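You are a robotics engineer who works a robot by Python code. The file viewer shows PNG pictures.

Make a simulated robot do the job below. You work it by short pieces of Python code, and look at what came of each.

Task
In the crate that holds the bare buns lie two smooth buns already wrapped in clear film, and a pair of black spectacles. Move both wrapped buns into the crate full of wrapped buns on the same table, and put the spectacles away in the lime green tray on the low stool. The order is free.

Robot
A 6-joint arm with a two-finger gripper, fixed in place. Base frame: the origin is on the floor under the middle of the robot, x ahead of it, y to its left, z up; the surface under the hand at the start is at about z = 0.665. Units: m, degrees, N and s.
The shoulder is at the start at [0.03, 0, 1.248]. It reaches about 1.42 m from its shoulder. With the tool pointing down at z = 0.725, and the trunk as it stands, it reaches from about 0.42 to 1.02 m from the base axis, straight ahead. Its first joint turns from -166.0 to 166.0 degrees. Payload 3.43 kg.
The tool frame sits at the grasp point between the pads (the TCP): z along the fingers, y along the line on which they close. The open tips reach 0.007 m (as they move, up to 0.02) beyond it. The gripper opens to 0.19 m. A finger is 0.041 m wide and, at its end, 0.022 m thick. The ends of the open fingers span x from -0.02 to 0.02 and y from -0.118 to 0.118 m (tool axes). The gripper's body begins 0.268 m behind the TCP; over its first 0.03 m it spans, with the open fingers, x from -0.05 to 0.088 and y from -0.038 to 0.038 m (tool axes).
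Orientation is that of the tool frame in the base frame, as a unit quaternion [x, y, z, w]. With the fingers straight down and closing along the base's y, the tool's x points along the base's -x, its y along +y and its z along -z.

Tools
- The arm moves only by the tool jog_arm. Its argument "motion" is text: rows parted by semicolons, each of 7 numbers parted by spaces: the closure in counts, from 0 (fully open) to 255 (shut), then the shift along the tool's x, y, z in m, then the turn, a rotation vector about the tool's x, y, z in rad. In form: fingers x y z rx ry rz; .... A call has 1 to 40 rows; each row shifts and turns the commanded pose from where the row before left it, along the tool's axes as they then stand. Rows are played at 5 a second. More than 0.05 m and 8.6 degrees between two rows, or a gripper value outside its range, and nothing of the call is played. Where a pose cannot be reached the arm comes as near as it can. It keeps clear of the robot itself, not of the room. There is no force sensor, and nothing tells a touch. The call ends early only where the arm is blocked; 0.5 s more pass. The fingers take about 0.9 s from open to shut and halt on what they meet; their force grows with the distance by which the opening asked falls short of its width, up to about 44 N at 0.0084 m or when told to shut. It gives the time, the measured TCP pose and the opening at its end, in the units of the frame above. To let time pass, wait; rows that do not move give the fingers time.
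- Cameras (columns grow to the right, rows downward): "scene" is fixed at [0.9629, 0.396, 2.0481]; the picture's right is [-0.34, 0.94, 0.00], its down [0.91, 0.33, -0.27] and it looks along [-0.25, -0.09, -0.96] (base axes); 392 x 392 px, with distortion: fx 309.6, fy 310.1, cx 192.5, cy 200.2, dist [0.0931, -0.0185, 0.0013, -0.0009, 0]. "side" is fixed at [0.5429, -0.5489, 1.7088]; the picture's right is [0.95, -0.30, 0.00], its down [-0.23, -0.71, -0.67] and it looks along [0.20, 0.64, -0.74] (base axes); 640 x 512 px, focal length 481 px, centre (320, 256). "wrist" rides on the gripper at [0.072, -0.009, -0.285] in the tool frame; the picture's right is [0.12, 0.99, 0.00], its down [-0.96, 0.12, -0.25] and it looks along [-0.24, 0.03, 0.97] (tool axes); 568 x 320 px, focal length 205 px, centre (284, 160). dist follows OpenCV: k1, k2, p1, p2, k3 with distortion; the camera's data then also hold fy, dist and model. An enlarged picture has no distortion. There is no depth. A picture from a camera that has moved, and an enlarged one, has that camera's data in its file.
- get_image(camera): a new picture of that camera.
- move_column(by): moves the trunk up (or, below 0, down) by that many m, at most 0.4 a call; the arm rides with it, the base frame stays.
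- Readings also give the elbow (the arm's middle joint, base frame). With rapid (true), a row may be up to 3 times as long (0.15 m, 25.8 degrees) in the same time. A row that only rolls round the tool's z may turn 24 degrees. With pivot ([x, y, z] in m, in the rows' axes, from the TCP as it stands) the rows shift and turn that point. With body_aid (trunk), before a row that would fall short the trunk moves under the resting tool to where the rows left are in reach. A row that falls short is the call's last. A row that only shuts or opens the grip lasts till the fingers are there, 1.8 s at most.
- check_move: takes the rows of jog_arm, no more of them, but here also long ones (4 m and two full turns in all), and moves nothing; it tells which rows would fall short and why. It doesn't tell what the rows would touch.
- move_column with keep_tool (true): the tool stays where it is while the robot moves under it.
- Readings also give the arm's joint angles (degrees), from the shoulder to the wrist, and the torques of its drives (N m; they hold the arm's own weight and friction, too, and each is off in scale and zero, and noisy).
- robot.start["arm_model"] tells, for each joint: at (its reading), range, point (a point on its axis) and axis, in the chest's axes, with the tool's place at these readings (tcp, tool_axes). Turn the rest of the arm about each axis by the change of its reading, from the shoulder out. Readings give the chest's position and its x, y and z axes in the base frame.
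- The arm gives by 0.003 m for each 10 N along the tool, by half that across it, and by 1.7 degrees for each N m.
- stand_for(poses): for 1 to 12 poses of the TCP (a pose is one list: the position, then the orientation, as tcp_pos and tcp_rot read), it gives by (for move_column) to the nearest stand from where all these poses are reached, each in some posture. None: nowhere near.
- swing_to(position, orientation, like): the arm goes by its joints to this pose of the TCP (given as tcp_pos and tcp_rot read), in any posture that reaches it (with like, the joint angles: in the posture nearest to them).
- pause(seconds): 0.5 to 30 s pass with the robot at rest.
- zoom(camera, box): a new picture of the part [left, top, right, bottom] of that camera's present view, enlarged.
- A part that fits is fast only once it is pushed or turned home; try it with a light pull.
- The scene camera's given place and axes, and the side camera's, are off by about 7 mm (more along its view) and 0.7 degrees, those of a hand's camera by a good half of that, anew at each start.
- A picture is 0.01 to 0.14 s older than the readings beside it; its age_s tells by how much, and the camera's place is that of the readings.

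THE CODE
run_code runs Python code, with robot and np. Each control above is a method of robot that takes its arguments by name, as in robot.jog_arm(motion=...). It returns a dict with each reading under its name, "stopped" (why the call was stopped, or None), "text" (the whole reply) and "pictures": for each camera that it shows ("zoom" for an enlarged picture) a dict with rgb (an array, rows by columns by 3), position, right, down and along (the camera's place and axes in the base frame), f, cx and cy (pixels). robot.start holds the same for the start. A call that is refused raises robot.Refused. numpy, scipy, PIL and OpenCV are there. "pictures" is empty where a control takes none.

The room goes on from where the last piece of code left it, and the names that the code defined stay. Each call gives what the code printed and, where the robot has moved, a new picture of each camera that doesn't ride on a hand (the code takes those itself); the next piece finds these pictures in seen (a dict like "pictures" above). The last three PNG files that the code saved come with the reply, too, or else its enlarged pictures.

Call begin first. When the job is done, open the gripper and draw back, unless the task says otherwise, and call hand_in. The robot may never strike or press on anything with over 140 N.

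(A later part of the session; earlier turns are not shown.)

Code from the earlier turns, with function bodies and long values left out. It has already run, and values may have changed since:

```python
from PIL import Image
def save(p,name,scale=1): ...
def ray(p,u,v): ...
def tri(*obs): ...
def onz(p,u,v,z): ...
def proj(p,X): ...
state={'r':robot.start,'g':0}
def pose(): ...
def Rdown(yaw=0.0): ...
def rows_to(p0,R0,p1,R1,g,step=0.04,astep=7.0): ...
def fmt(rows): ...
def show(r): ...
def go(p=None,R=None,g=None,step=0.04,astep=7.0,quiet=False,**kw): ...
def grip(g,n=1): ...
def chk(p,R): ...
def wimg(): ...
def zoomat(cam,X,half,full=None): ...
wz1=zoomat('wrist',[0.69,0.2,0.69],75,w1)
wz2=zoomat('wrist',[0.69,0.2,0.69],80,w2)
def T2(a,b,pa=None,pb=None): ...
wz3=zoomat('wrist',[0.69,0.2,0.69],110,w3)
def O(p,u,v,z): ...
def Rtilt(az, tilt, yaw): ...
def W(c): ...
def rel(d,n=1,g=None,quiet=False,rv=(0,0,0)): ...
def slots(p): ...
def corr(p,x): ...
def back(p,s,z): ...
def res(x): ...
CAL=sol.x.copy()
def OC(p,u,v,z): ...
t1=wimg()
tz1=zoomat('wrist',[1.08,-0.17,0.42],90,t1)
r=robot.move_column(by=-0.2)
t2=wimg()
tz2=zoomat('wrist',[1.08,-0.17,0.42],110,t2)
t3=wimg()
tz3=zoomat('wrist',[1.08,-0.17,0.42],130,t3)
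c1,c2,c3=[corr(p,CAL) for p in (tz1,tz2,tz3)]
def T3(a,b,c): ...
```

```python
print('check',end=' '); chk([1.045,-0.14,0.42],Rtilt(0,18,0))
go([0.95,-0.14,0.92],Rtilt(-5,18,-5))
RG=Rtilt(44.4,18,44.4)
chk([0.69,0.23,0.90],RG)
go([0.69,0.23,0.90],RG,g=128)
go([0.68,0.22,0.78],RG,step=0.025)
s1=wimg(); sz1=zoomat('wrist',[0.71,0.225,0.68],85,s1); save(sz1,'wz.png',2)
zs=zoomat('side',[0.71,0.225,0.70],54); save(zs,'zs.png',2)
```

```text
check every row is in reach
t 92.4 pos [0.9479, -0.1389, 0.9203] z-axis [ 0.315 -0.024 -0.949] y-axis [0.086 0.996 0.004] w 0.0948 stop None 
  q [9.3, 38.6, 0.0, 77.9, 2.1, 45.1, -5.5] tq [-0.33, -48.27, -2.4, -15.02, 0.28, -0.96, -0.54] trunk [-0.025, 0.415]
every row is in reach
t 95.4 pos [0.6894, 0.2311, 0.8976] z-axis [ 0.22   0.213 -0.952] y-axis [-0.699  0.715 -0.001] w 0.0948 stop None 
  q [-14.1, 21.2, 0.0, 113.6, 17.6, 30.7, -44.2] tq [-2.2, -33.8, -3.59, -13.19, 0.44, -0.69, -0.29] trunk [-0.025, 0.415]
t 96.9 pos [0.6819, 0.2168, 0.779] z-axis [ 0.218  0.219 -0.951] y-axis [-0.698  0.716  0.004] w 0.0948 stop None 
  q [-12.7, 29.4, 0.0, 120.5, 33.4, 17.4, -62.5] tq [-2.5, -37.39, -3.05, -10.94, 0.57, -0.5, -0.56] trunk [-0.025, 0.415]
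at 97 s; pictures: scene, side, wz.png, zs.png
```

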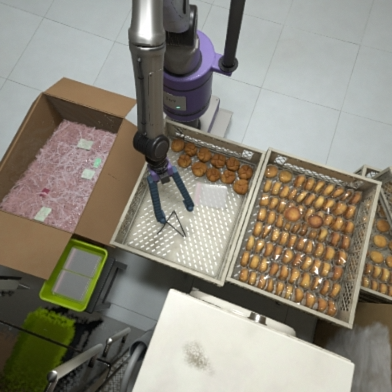

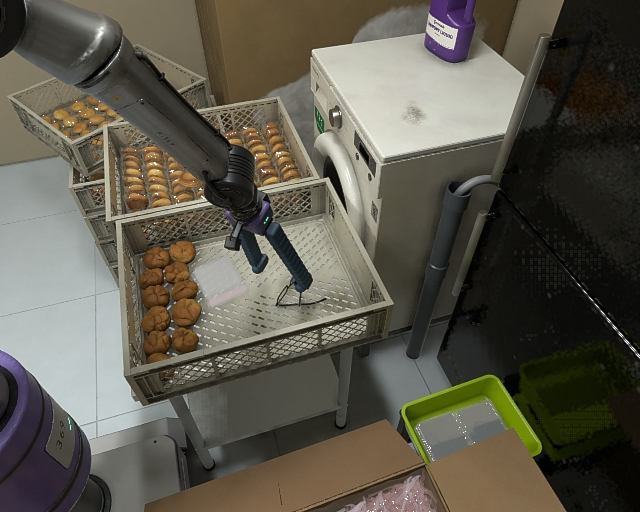

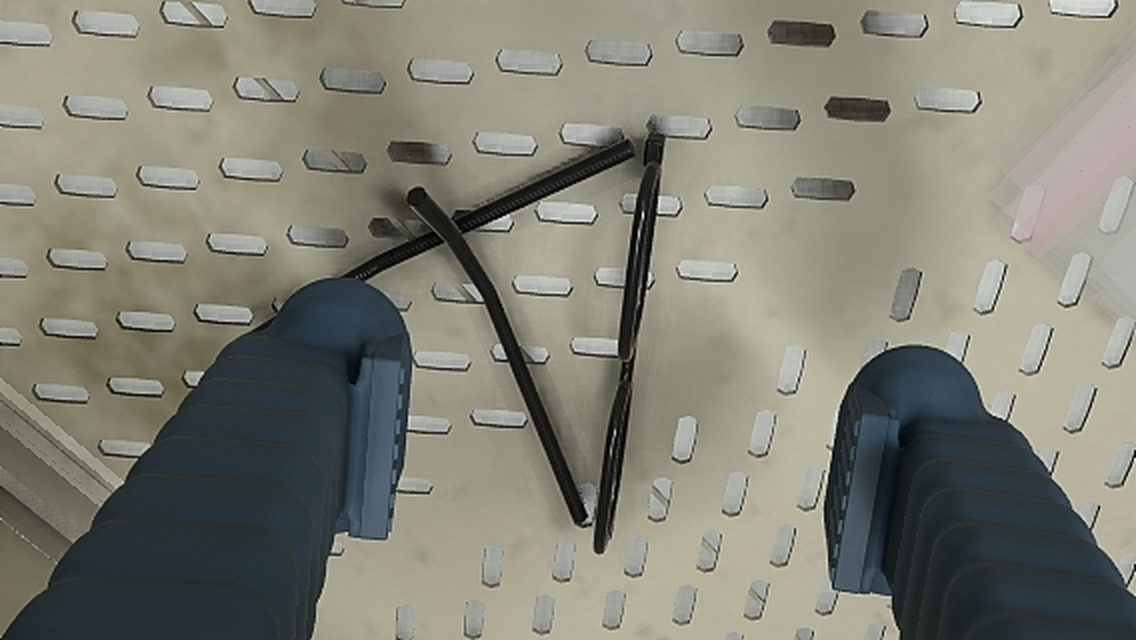

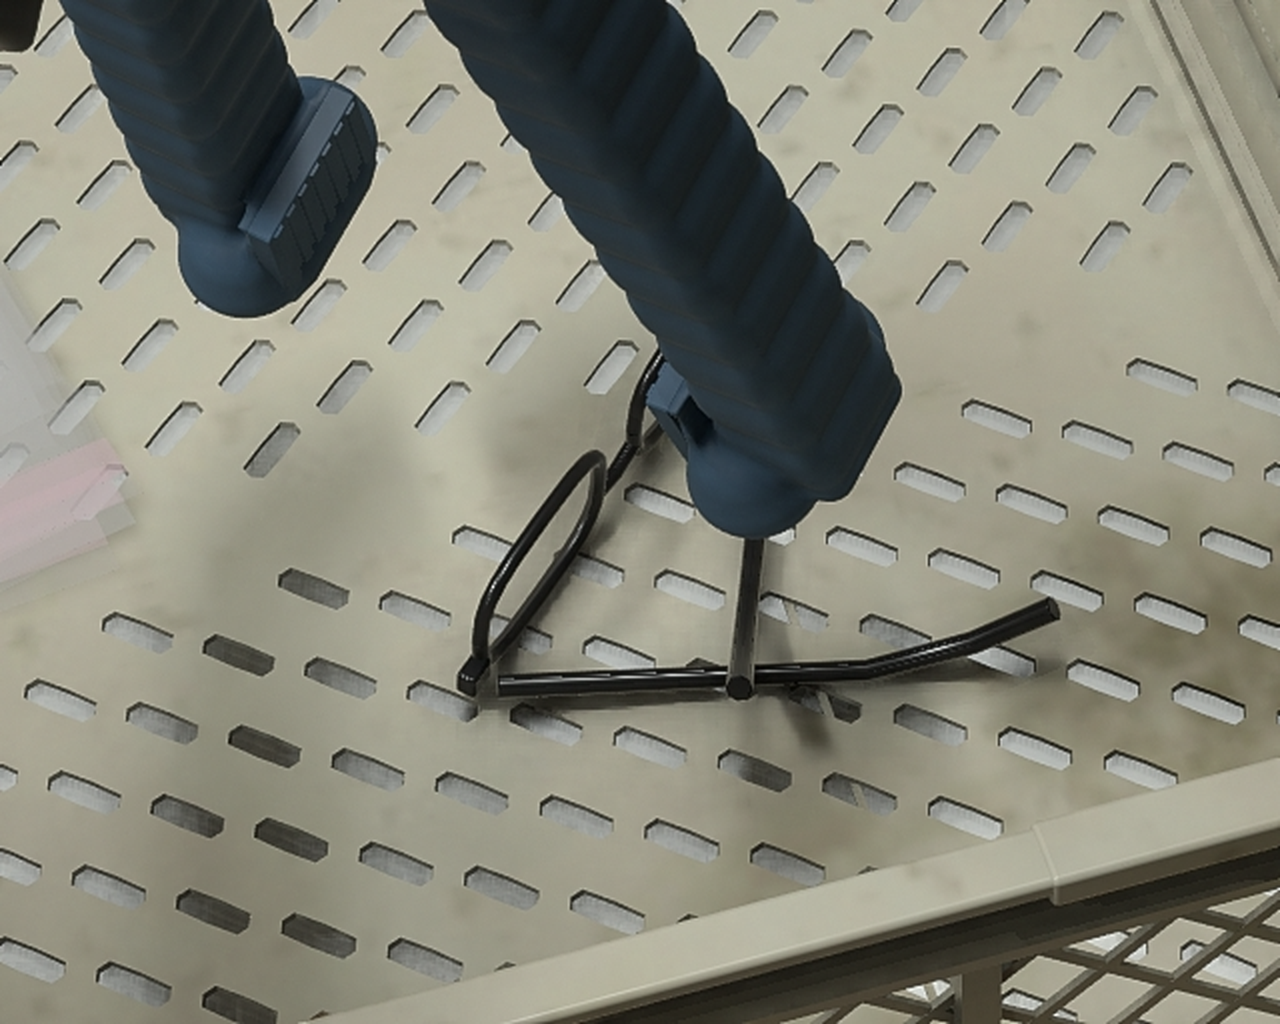

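```python
C1,C2,C3,C4=[corr(p,CAL) for p in (wz1,wz2,wz3,sz1)]
def T4(*qs):
    obs=[(p,q[0]/2,q[1]/2) for p,q in zip((C1,C2,C3,C4),qs) if q is not None]; return tri(*obs)
pts={'hn':T4((576,238),(576,238),(642,324),(655,143)),
'hf':T4((772,485),(805,520),(432,489),None),
'bridge':T4((676,366),(690,381),None,(627,370)),
'tl':T4((467,543),(467,582),(373,229),None),
'tc':T4((473,371),(459,383),(533,239),(416,197)),
't1s':T4((565,252),(564,254),(629,316),(631,149)),
't2s':T4((748,492),(781,527),(428,470),(582,520)),
'bend':T4((572,398),(575,421),(499,322),(487,292))}
A=pts['hn'][0]; B=pts['hf'][0]; U=(B-A)*[1,1,0]; U/=np.linalg.norm(U); N=np.array([U[1],-U[0],0])
def un(X): return np.array([(X-A)@U,(X-A)@N,X[2]]).round(4)
print('az',np.degrees(np.arctan2(U[1],U[0])))
for k,(X,e) in pts.items(): print(k,X,un(X),e)
print('cross',un(OC(sz1,450,231,0.676)))
print('rim top',[un(OC(sz1,626,352,z)) for z in (0.69,0.70)],[un(OC(sz1,599,548,z)) for z in (0.69,0.70)])
```

```text
az 44.15517535063461
hn [0.6573 0.1963 0.6747] [0.     0.     0.6747] [0.0005, 0.0004, 0.0011, 0.0004]
hf [0.7502 0.2865 0.6735] [ 0.1295 -0.      0.6735] [0.0003, 0.0006, 0.0009]
bridge [0.7022 0.2414 0.6858] [ 0.0636 -0.0011  0.6858] [0.0011, 0.0006, 0.0013]
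tl [0.7842 0.166  0.6852] [0.0699 0.1101 0.6852] [0.0001, 0.0, 0.0001]
tc [0.7104 0.163  0.694 ] [0.0149 0.0609 0.694 ] [0.0007, 0.0004, 0.0007, 0.0006]
t1s [0.6633 0.1929 0.6761] [0.0019 0.0066 0.6761] [0.0005, 0.0002, 0.0008, 0.0006]
t2s [0.7527 0.2773 0.6771] [0.1249 0.0083 0.6771] [0.0007, 0.0007, 0.0007, 0.0008]
bend [0.7229 0.2012 0.6754] [0.0505 0.0422 0.6754] [0.0012, 0.0014, 0.0019, 0.0002]
cross [0.0323 0.0535 0.676 ]
rim top [array([0.0564, 0.001 , 0.69  ]), array([0.051 , 0.0013, 0.7   ])] [array([0.1258, 0.0016, 0.69  ]), array([0.1183, 0.0019, 0.7   ])]
at 97 s; pictures: none, as the robot has not moved
```

```python
G=A+0.038*U+0.0005*N; G[2]=0.691; print(G)
RG=Rtilt(44.2,18,44.2)
go([G[0],G[1],0.735],RG,g=232,step=0.015)
grip(232,2)
p,_=pose(); print(un(p))
s2=wimg(); sz2=zoomat('wrist',p,70,s2); save(sz2,'wz.png',2)
zs=zoomat('side',[0.70,0.225,0.70],54); save(zs,'zs.png',2)
```

```text
[0.68491162 0.22241222 0.691     ]
t 98.0 pos [0.6833, 0.225, 0.7363] z-axis [ 0.225  0.216 -0.95 ] y-axis [-0.701  0.714 -0.004] w 0.0174 stop None 
  q [-13.6, 33.4, 0.0, 121.4, 44.3, 12.9, -73.2] tq [-1.73, -39.99, -4.98, -10.08, 0.58, -0.38, -0.48] trunk [-0.025, 0.415]
t 98.5 pos [0.6834, 0.225, 0.7362] z-axis [ 0.225  0.216 -0.95 ] y-axis [-0.701  0.714 -0.004] w 0.0174 stop None 
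  q [-13.6, 33.4, 0.0, 121.4, 44.4, 12.9, -73.2] tq [-2.7, -38.53, -4.13, -8.98, 0.65, -0.28, -0.53] trunk [-0.025, 0.415]
[ 0.0387 -0.0024  0.7362]
at 99 s; pictures: scene, side, wz.png, zs.png
```

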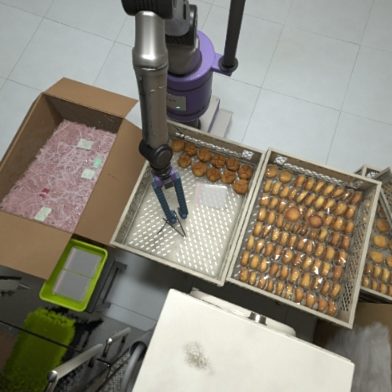

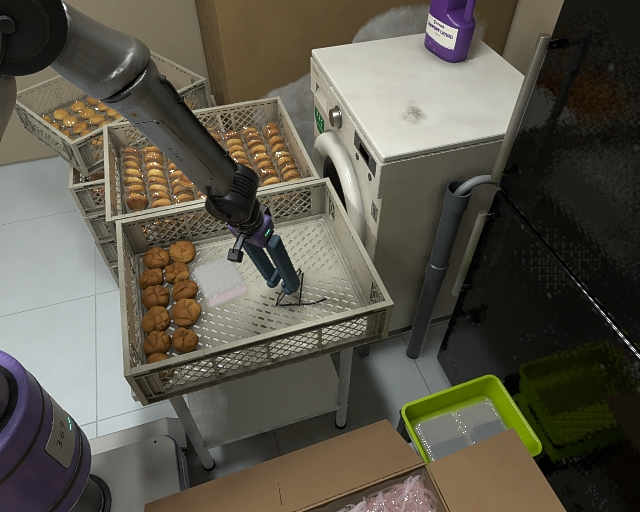

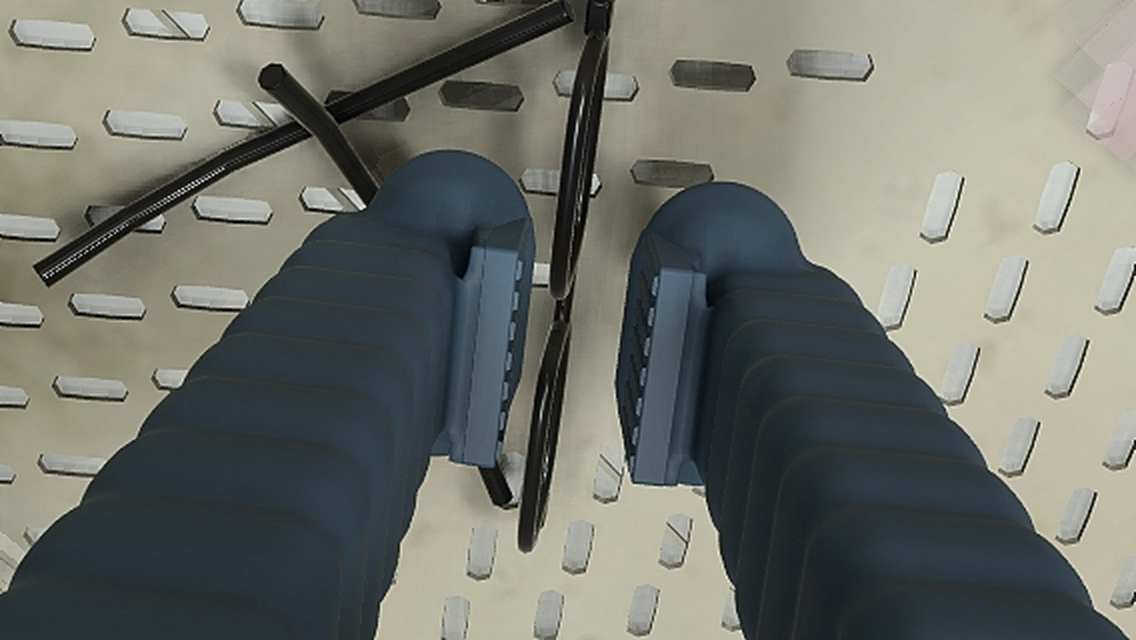

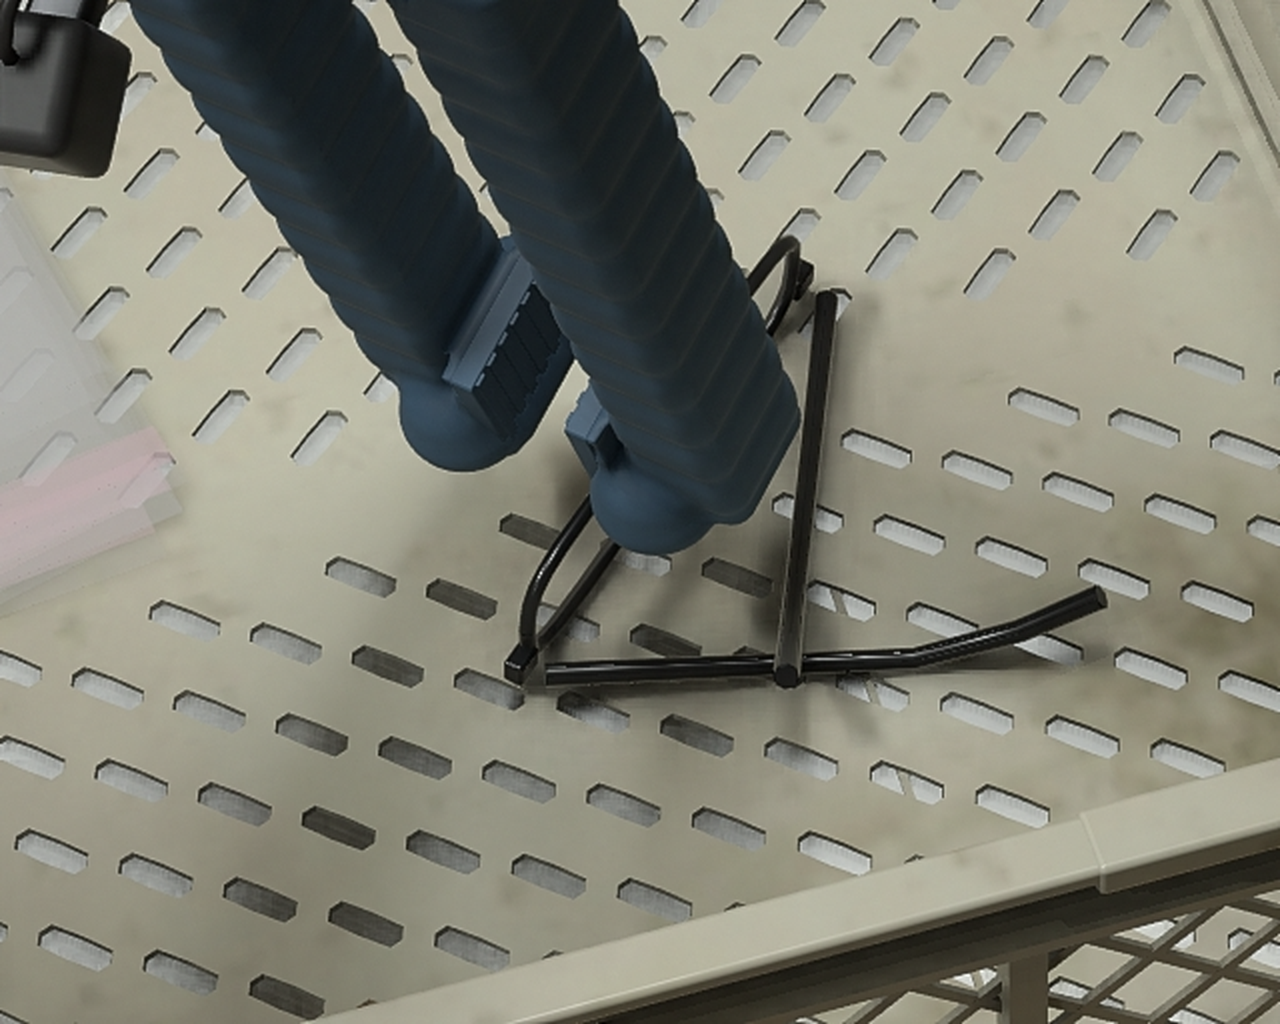

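```python
def pair(name):
    a=robot.zoom(camera='wrist',box=[204,105,364,195])['pictures']['zoom']
    b=robot.zoom(camera='side',box=[250,245,340,317])['pictures']['zoom']
    ia=Image.fromarray(a['rgb']).resize((909,512),Image.LANCZOS); ib=Image.fromarray(b['rgb'])
    im=Image.new('RGB',(909+ib.width,512)); im.paste(ia,(0,0)); im.paste(ib,(909,0)); im.save(name); return a
def toun(u,n,z,k=2):
    p,_=pose(); T=A+u*U+n*N; T[2]=z
    rel(T-p,k,quiet=True); p,R=pose(); print('un',un(p),'z',R.apply([0,0,1]).round(3),state['r']['grip_width'],state['r']['stopped'],state['r']['joint torques'])
toun(0.040,-0.0015,0.715,4); pair('a.png')
toun(0.040,-0.0015,0.702,3); pair('b.png')
```

```text
un [ 0.0387 -0.0021  0.7134] z [ 0.225  0.216 -0.95 ] 0.0174 None [-2.61, -41.39, -3.74, -9.85, 0.61, -0.25, -0.58]
un [0.0408 0.001  0.7035] z [ 0.225  0.216 -0.95 ] 0.0174 None [-1.48, -42.19, -4.17, -9.59, 0.62, -0.34, -0.53]
at 101 s; pictures: scene, side, a.png, b.png
```

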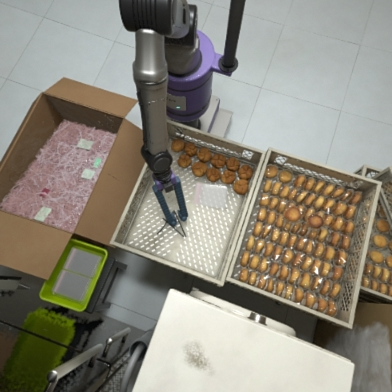

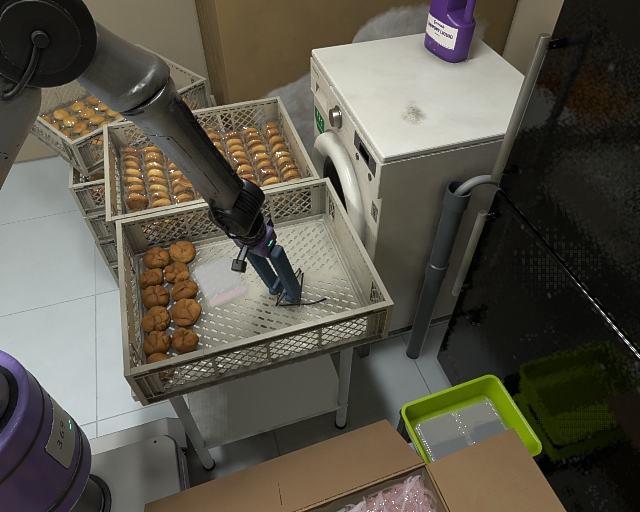

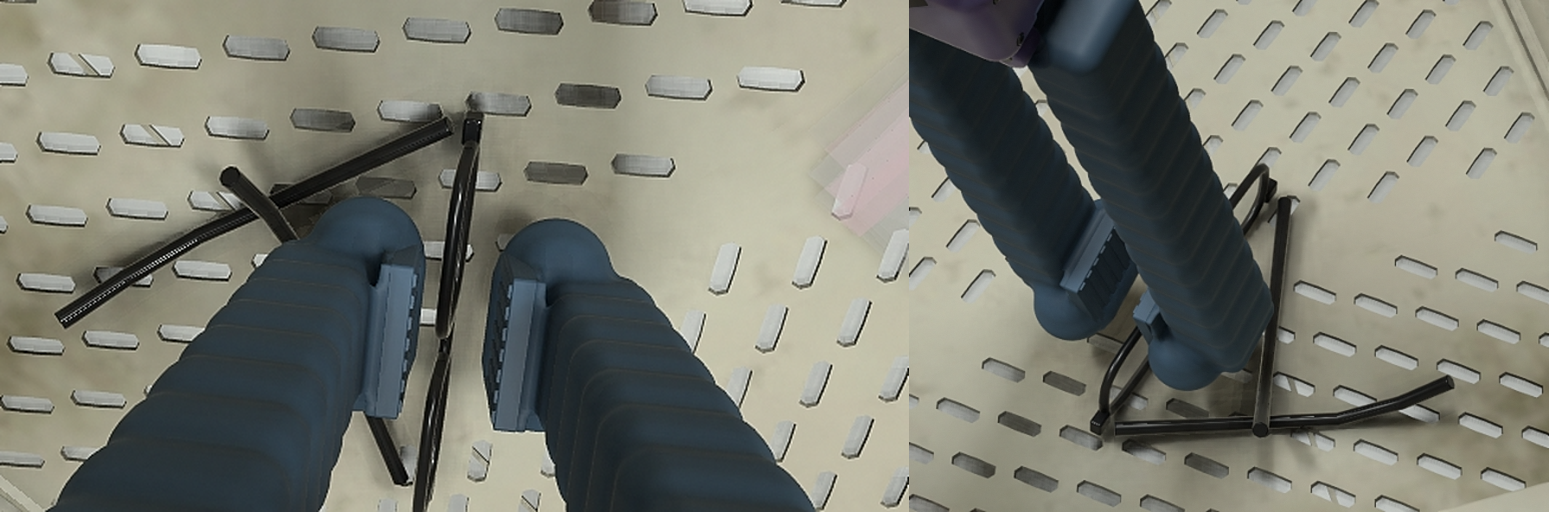

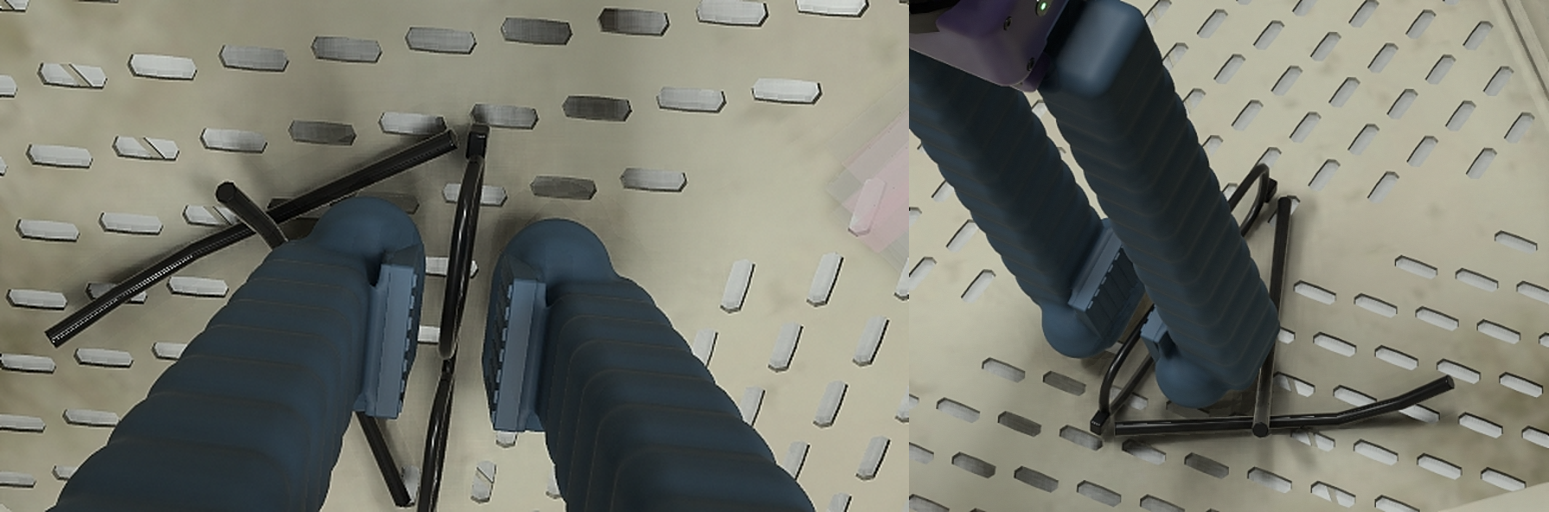

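```python
toun(0.040,-0.001,0.694,3); pair('a.png')
```

```text
un [ 0.0399 -0.0032  0.6939] z [ 0.225  0.216 -0.95 ] 0.0174 None [-1.71, -41.67, -2.93, -8.52, 0.47, -0.44, -0.54]
at 102 s; pictures: scene, side, a.png
```

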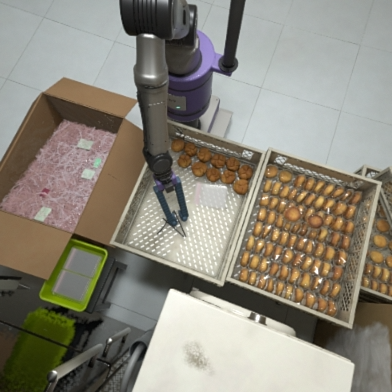

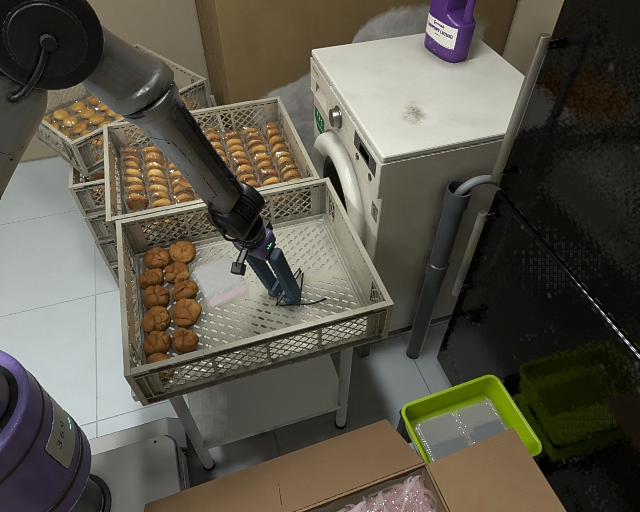

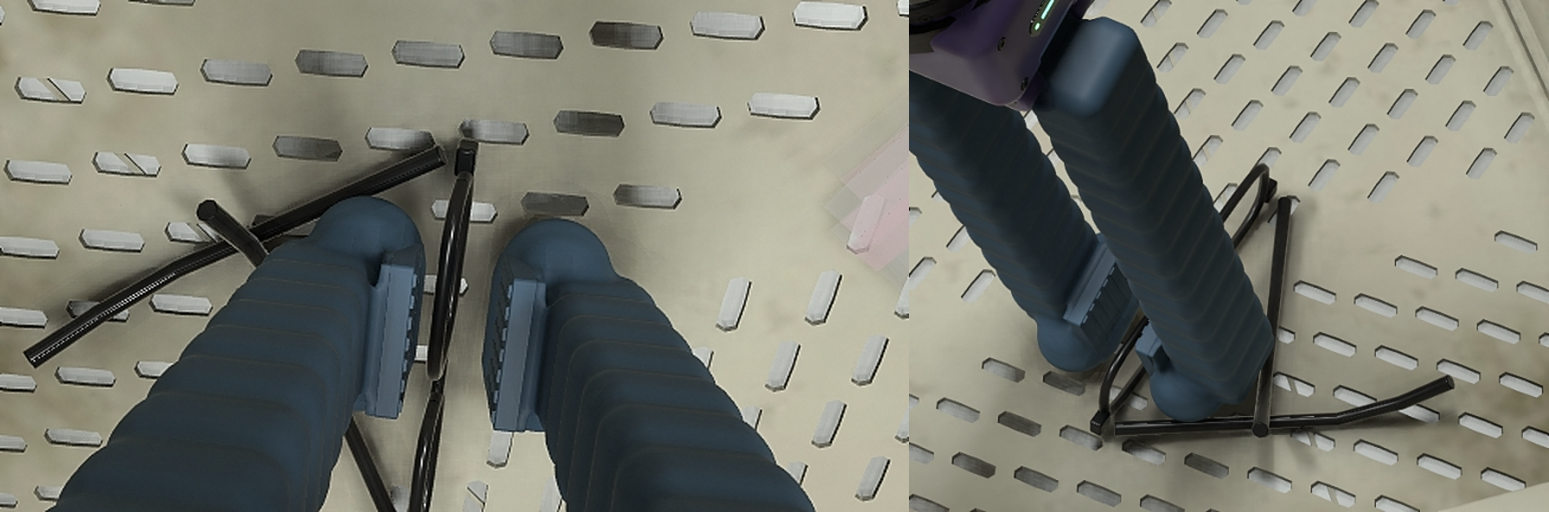

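```python
for c in (239,245,252):
    r=robot.jog_arm(motion=fmt([[c,0,0,0,0,0,0]]*2)); state['r']=r; state['g']=c
    print(c,round(W(c),4),r['grip_width'],r['tcp_pos'])
pair('a.png')
rel([0,0,0.02],4)
pair('b.png')
```

```text
239 0.0112 0.0121 [0.6846, 0.2259, 0.6928]
245 0.0067 0.0084 [0.6838, 0.2271, 0.6928]
252 0.0015 0.0058 [0.6852, 0.2269, 0.6934]
t 105.2 pos [0.6857, 0.2263, 0.7138] z-axis [ 0.223  0.217 -0.95 ] y-axis [-0.7    0.715 -0.001] w 0.0058 stop None 
  q [-13.7, 35.5, 0.0, 121.2, 50.3, 11.7, -79.2] tq [-1.59, -40.57, -3.1, -9.79, 0.66, -0.43, -0.8] trunk [-0.025, 0.415]
at 105 s; pictures: scene, side, a.png, b.png
```

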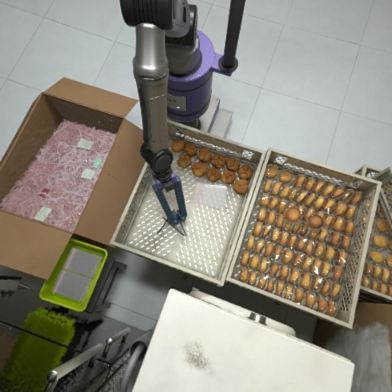

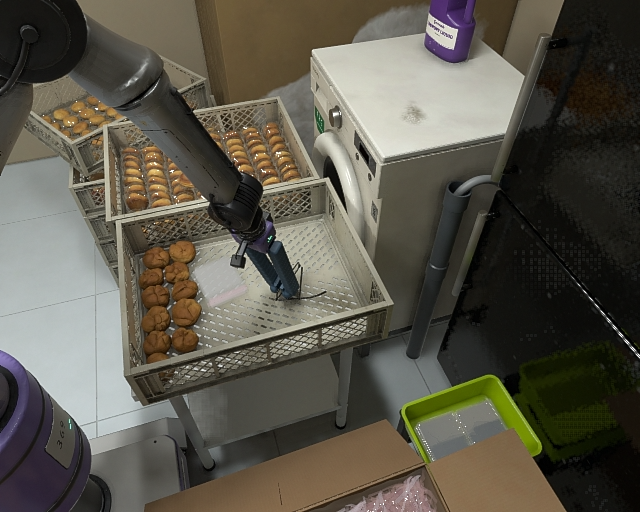

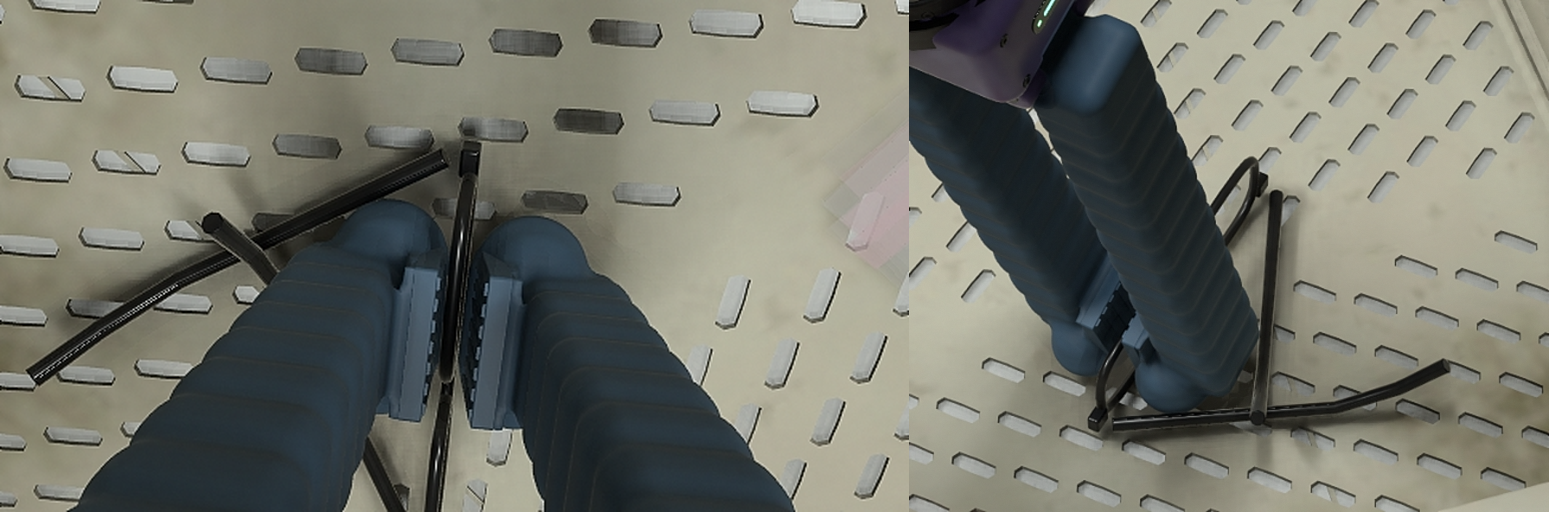

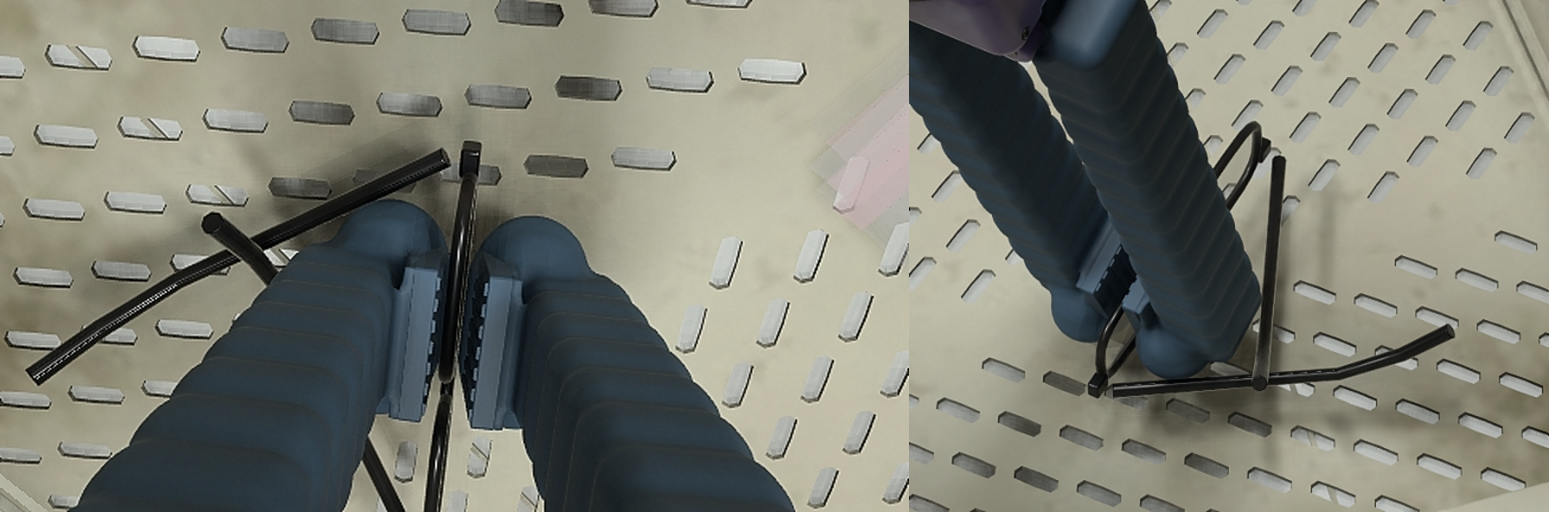

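```python
go([0.69,0.226,0.91],RG,step=0.025)
RT=Rtilt(0,18,0)
go([0.80,0.05,0.92],Rtilt(20,18,20),step=0.03,astep=5)
go([1.0,-0.125,0.90],RT,step=0.03,astep=5)
go([1.04,-0.12,0.62],RT,step=0.025)
t4=wimg(); tz4=zoomat('wrist',pose()[0]+[0.02,-0.03,-0.08],130,t4); save(tz4,'wz.png',2)
b=robot.zoom(camera='side',box=[380,350,560,494])['pictures']['zoom']; save(b,'zs.png',1.5)
```

```text
t 107.2 pos [0.6886, 0.2272, 0.9096] z-axis [ 0.216  0.21  -0.954] y-axis [-0.699  0.715 -0.001] w 0.0058 stop None 
  q [-13.8, 20.4, 0.0, 112.8, 16.5, 32.7, -43.4] tq [-1.38, -36.11, -4.14, -14.44, 0.34, -0.78, -0.58] trunk [-0.025, 0.415]
t 109.1 pos [0.7998, 0.0454, 0.9188] z-axis [ 0.292  0.107 -0.95 ] y-axis [-0.341  0.94   0.001] w 0.0058 stop None 
  q [-0.2, 25.0, 0.0, 103.5, 10.8, 34.8, -27.8] tq [0.43, -38.41, -4.26, -14.77, 1.27, -0.77, -1.1] trunk [-0.025, 0.415]
t 111.6 pos [0.9995, -0.1201, 0.9033] z-axis [ 0.314  0.    -0.949] y-axis [0. 1. 0.] w 0.0058 stop None 
  q [8.1, 44.8, 0.0, 67.8, 3.4, 49.5, -9.9] tq [-0.52, -52.97, -3.46, -13.98, 0.44, -0.88, -0.64] trunk [-0.025, 0.415]
t 114.6 pos [1.0392, -0.1214, 0.6201] z-axis [ 0.312  0.002 -0.95 ] y-axis [-0.     1.     0.002] w 0.0058 stop None 
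  q [7.8, 63.9, 0.0, 66.4, 4.7, 31.8, -11.4] tq [-3.11, -58.53, -3.7, -14.79, 0.34, -0.81, -0.67] trunk [-0.025, 0.415]
at 115 s; pictures: scene, side, wz.png, zs.png
```

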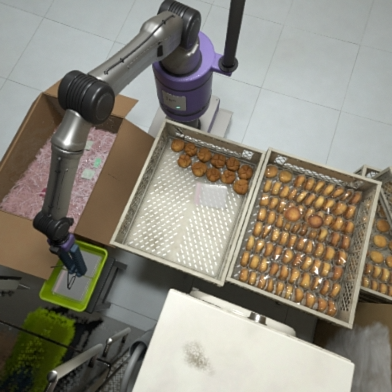

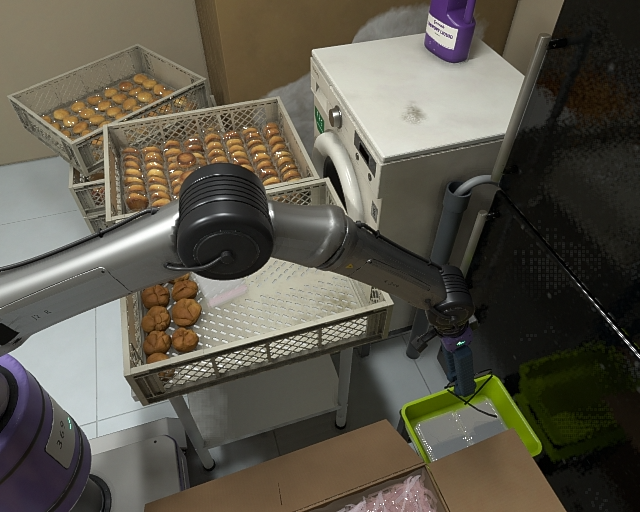

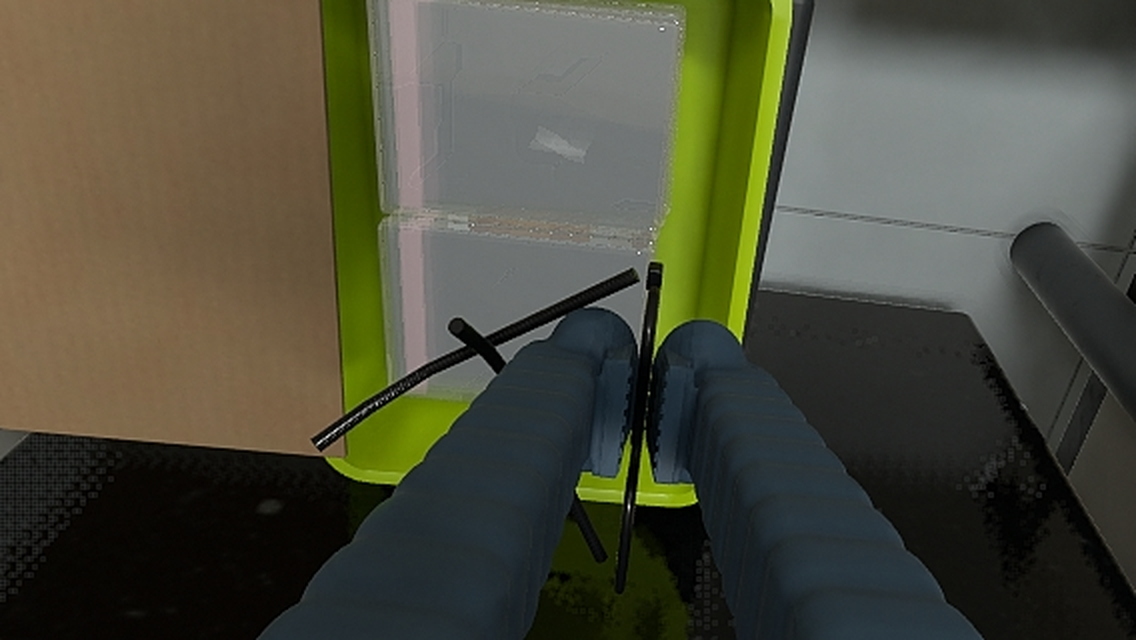

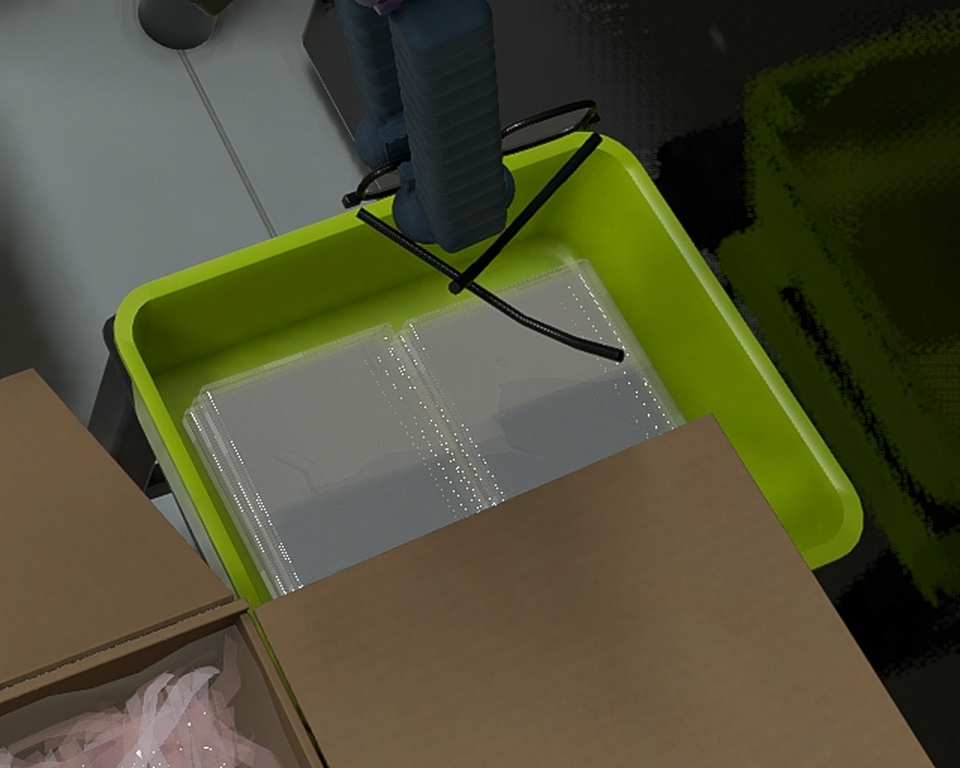

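```python
go([1.04,-0.12,0.51],RT,step=0.02)
go([1.04,-0.147,0.46],RT,step=0.015)
t5=wimg(); tz5=zoomat('wrist',pose()[0]+[0.0,-0.02,-0.02],130,t5); save(tz5,'wz.png',2)
b=robot.zoom(camera='side',box=[390,360,550,488])['pictures']['zoom']; save(b,'zs.png',1.5)
```

```text
t 116.2 pos [1.0401, -0.1188, 0.5105] z-axis [ 0.308 -0.    -0.951] y-axis [0.002 1.    0.   ] w 0.0058 stop None 
  q [7.8, 72.0, 0.0, 63.8, 5.6, 26.4, -12.3] tq [-3.68, -59.96, -4.2, -13.27, 0.63, -0.85, -0.78] trunk [-0.025, 0.415]
t 117.3 pos [1.0393, -0.149, 0.4578] z-axis [ 0.314  0.    -0.949] y-axis [0. 1. 0.] w 0.0058 stop None 
  q [9.6, 76.6, 0.0, 60.3, 6.8, 25.2, -15.3] tq [-1.84, -62.22, -2.68, -13.09, 0.59, -0.9, -0.66] trunk [-0.025, 0.415]
at 117 s; pictures: scene, side, wz.png, zs.png
```

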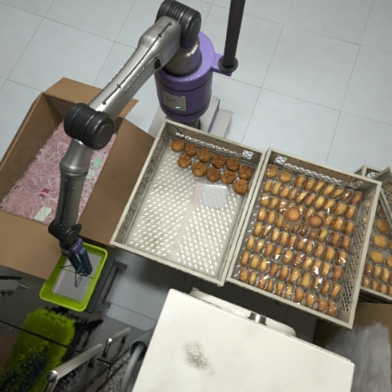

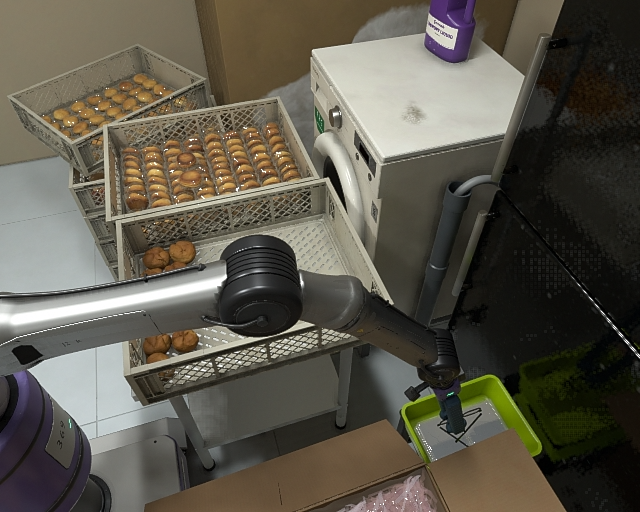

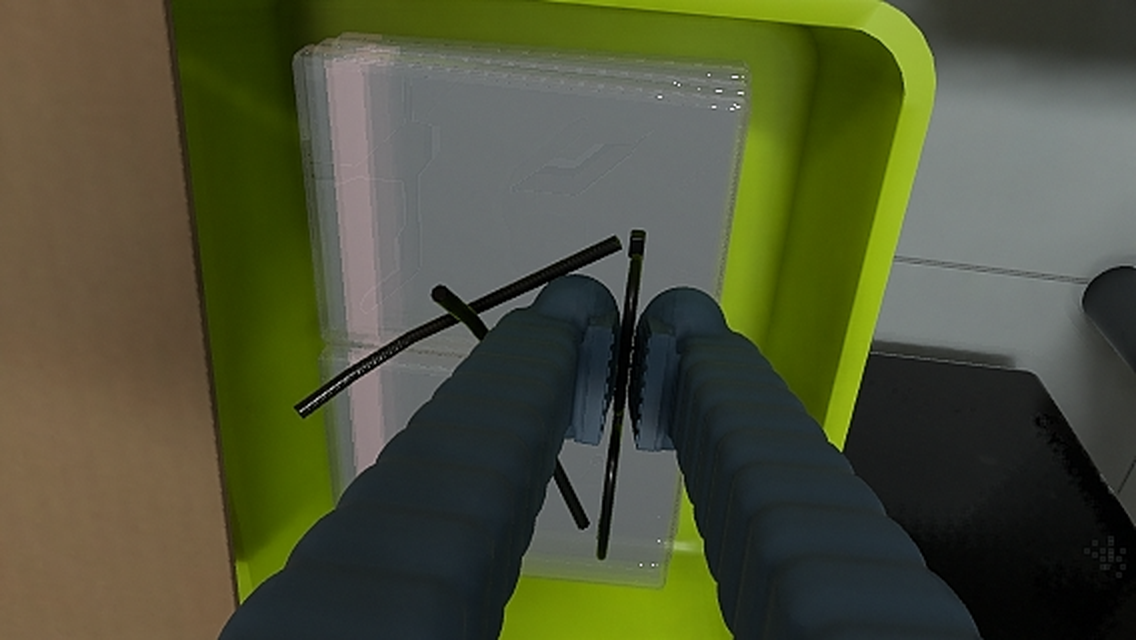

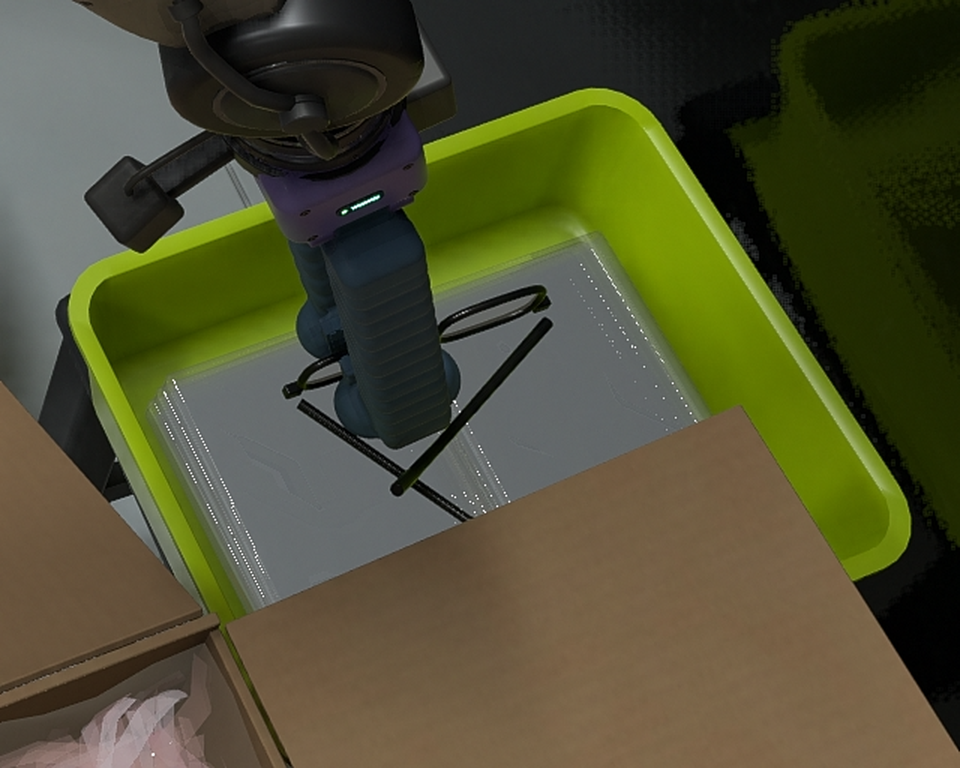

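```python
c4,c5=corr(tz4,CAL),corr(tz5,CAL)
def TT(*obs): return tri(*[(p,u/2,v/2) for p,u,v in obs])
print(TT((c5,653,131),(c4,604,57),(c3,590,133),(c2,583,159)))
print(TT((c5,511,190),(c4,521,91),(c3,513,181)))
print(TT((c5,738,105),(c4,662,28),(c3,650,99),(c2,648,122),(c1,649,122)))
print(TT((c5,666,587),(c3,664,477),(c2,659,460),(c1,657,474)))
print(TT((c5,294,55),(c3,366,112),(c2,381,130),(c1,392,133)))
```

```text
(array([ 0.9737, -0.1534,  0.4249]), [0.0048, 0.0012, 0.0015, 0.0049])
(array([ 0.9964, -0.1937,  0.4229]), [0.0012, 0.002, 0.0009])
(array([ 0.9622, -0.123 ,  0.4089]), [0.0011, 0.0041, 0.0011, 0.0009, 0.0029])
(array([ 1.1853, -0.118 ,  0.4135]), [0.0008, 0.0007, 0.0016, 0.0007])
(array([ 0.9621, -0.2686,  0.4094]), [0.0018, 0.0008, 0.002, 0.0009])
at 117 s; pictures: none, as the robot has not moved
```

```python
def SW(s,w): return tri((b,s[0]/1.5,s[1]/1.5),(c5,w[0]/2,w[1]/2))
print('hinge',SW((291,391),(637,240)),'expected z',0.4578-(0.6934-0.6747))
print('t1s',SW((302,404),(618,241)),'expected',0.4578-(0.6934-0.676))
print('t2s',SW((548,322),(585,525)))
print('t2tip',SW((398,490),(438,292)),'expected',0.4578)
print('far corner',SW((597,231),(666,587)))
print('near corner',SW((170,378),(748,100)),SW((148,405),(748,68)))
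print('crease',SW((234,436),(653,131)),SW((300,497),(511,190)))
```

```text
hinge (array([ 0.992 , -0.1506,  0.4731]), [0.0051, 0.0051]) expected z 0.43909999999999993
t1s (array([ 0.9952, -0.156 ,  0.4687]), [0.0053, 0.0053]) expected 0.4404
t2s (array([ 1.128 , -0.1527,  0.4469]), [0.0069, 0.0069])
t2tip (array([ 1.0122, -0.2061,  0.4808]), [0.0055, 0.0055]) expected 0.4578
far corner (array([ 1.1892, -0.111 ,  0.4157]), [0.0073, 0.0073])
near corner (array([ 0.9439, -0.1296,  0.4814]), [0.0026, 0.0026]) (array([ 0.9425, -0.1263,  0.4469]), [0.0006, 0.0006])
crease (array([ 0.9684, -0.1509,  0.4465]), [0.0049, 0.0049]) (array([ 0.981 , -0.1894,  0.4645]), [0.0015, 0.0015])
at 117 s; pictures: none, as the robot has not moved
```

```python
e=robot.zoom(camera='scene',box=[42,240,108,306])['pictures']['zoom']; save(e,'e.png',3)
for X in ([0.9622,-0.123,0.409],[1.1853,-0.118,0.4135],[1.13,-0.149,0.439],[1.19,-0.27,0.41]):
    print(X,(proj(e,X)*3).round())
```

```text
[0.9622, -0.123, 0.409] [990. 234.]
[1.1853, -0.118, 0.4135] [668. 996.]
[1.13, -0.149, 0.439] [621. 763.]
[1.19, -0.27, 0.41] [176. 820.]
at 117 s; pictures: e.png
```

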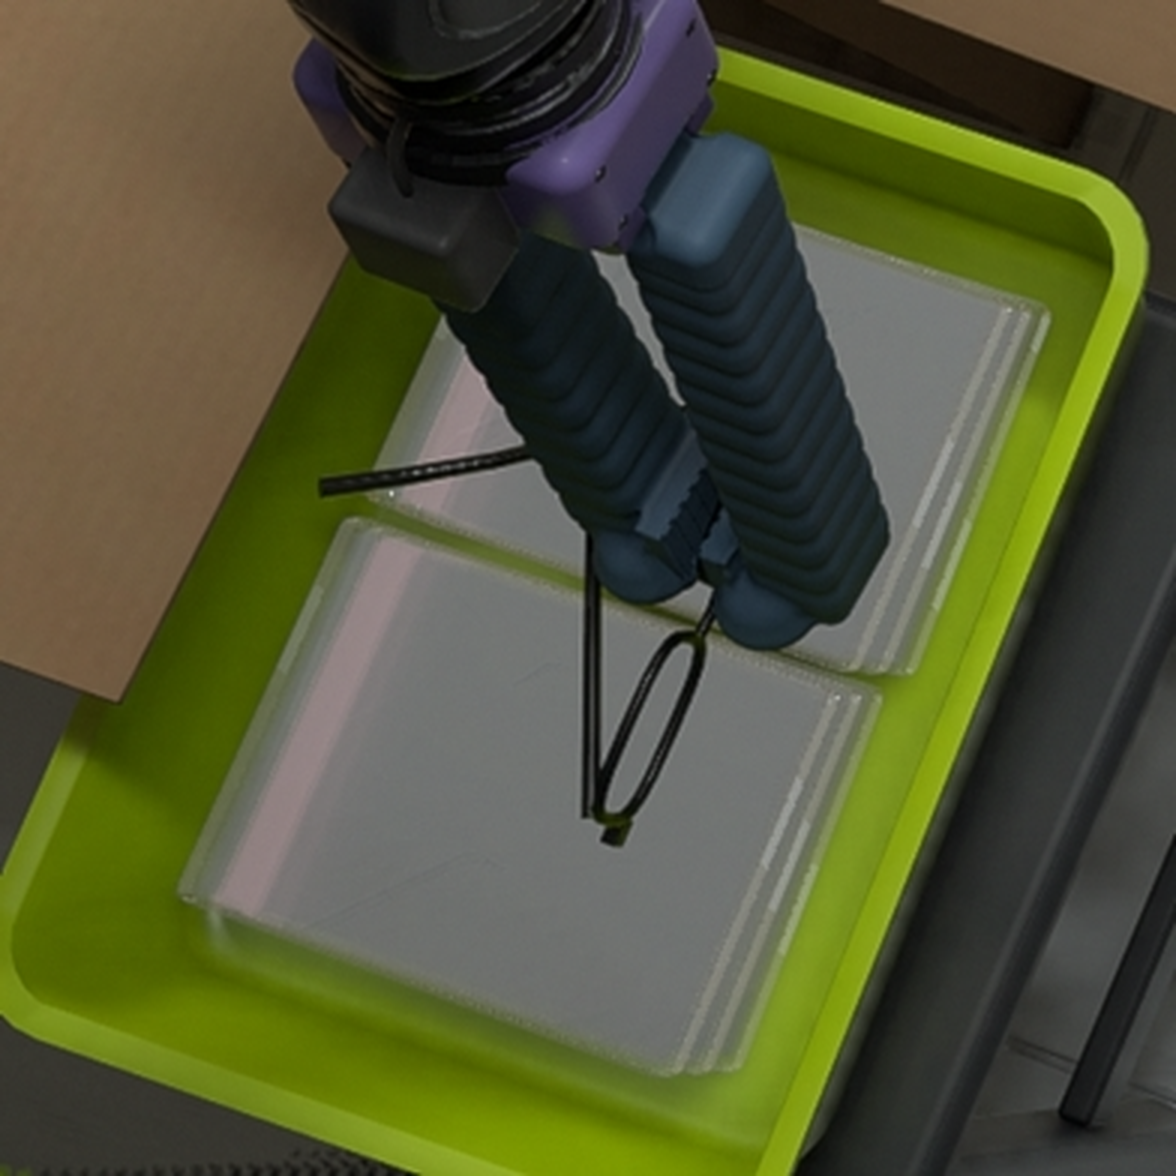

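```python
X1=onz(c5,585/2,525/2,0.4405); X2=onz(c5,299/2,412/2,0.4578-(0.6934-0.6852))
o1=np.array([588,817])/3-proj(e,X1); o2=np.array([322,487])/3-proj(e,X2); print(X1,X2,o1,o2)
off=(o1+o2)/2
def EW(s,*ws): return tri((e,s[0]/3-off[0],s[1]/3-off[1]),*[(p,u/2,v/2) for p,u,v in ws])
print('near +y top',EW((1008,305),(c5,748,103)))
print('near +y low',EW((1049,312),(c5,748,68)))
print('far +y top',EW((675,1074),(c5,666,587)))
print('mid -y',EW((366,492),(c5,322,338)),EW((346,520),(c5,321,350)))
print('far -y',EW((180,893),(c2,433,466)))
print('mark',EW((535,670),(c4,508,275)),EW((535,670),(c3,526,357)))
```

```text
[ 1.1276 -0.1577  0.4405] [ 1.0791 -0.2642  0.4496] [-2.19686945 24.52520795] [ 2.72009912 15.48345747]
near +y top (array([ 0.9634, -0.1186,  0.4043]), [0.0002, 0.0002])
near +y low (array([ 0.9607, -0.1167,  0.3703]), [0.0004, 0.0004])
far +y top (array([ 1.1898, -0.1162,  0.4093]), [0.0006, 0.0006])
mid -y (array([ 1.0751, -0.2696,  0.4058]), [0.0001, 0.0001]) (array([ 1.0845, -0.273 ,  0.4005]), [0.0005, 0.0005])
far -y (array([ 1.1939, -0.2706,  0.4012]), [0.0005, 0.0005])
mark (array([ 1.1025, -0.1993,  0.4083]), [0.0018, 0.0018]) (array([ 1.1031, -0.2005,  0.4079]), [0.0007, 0.0007])
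at 117 s; pictures: none, as the robot has not moved
```

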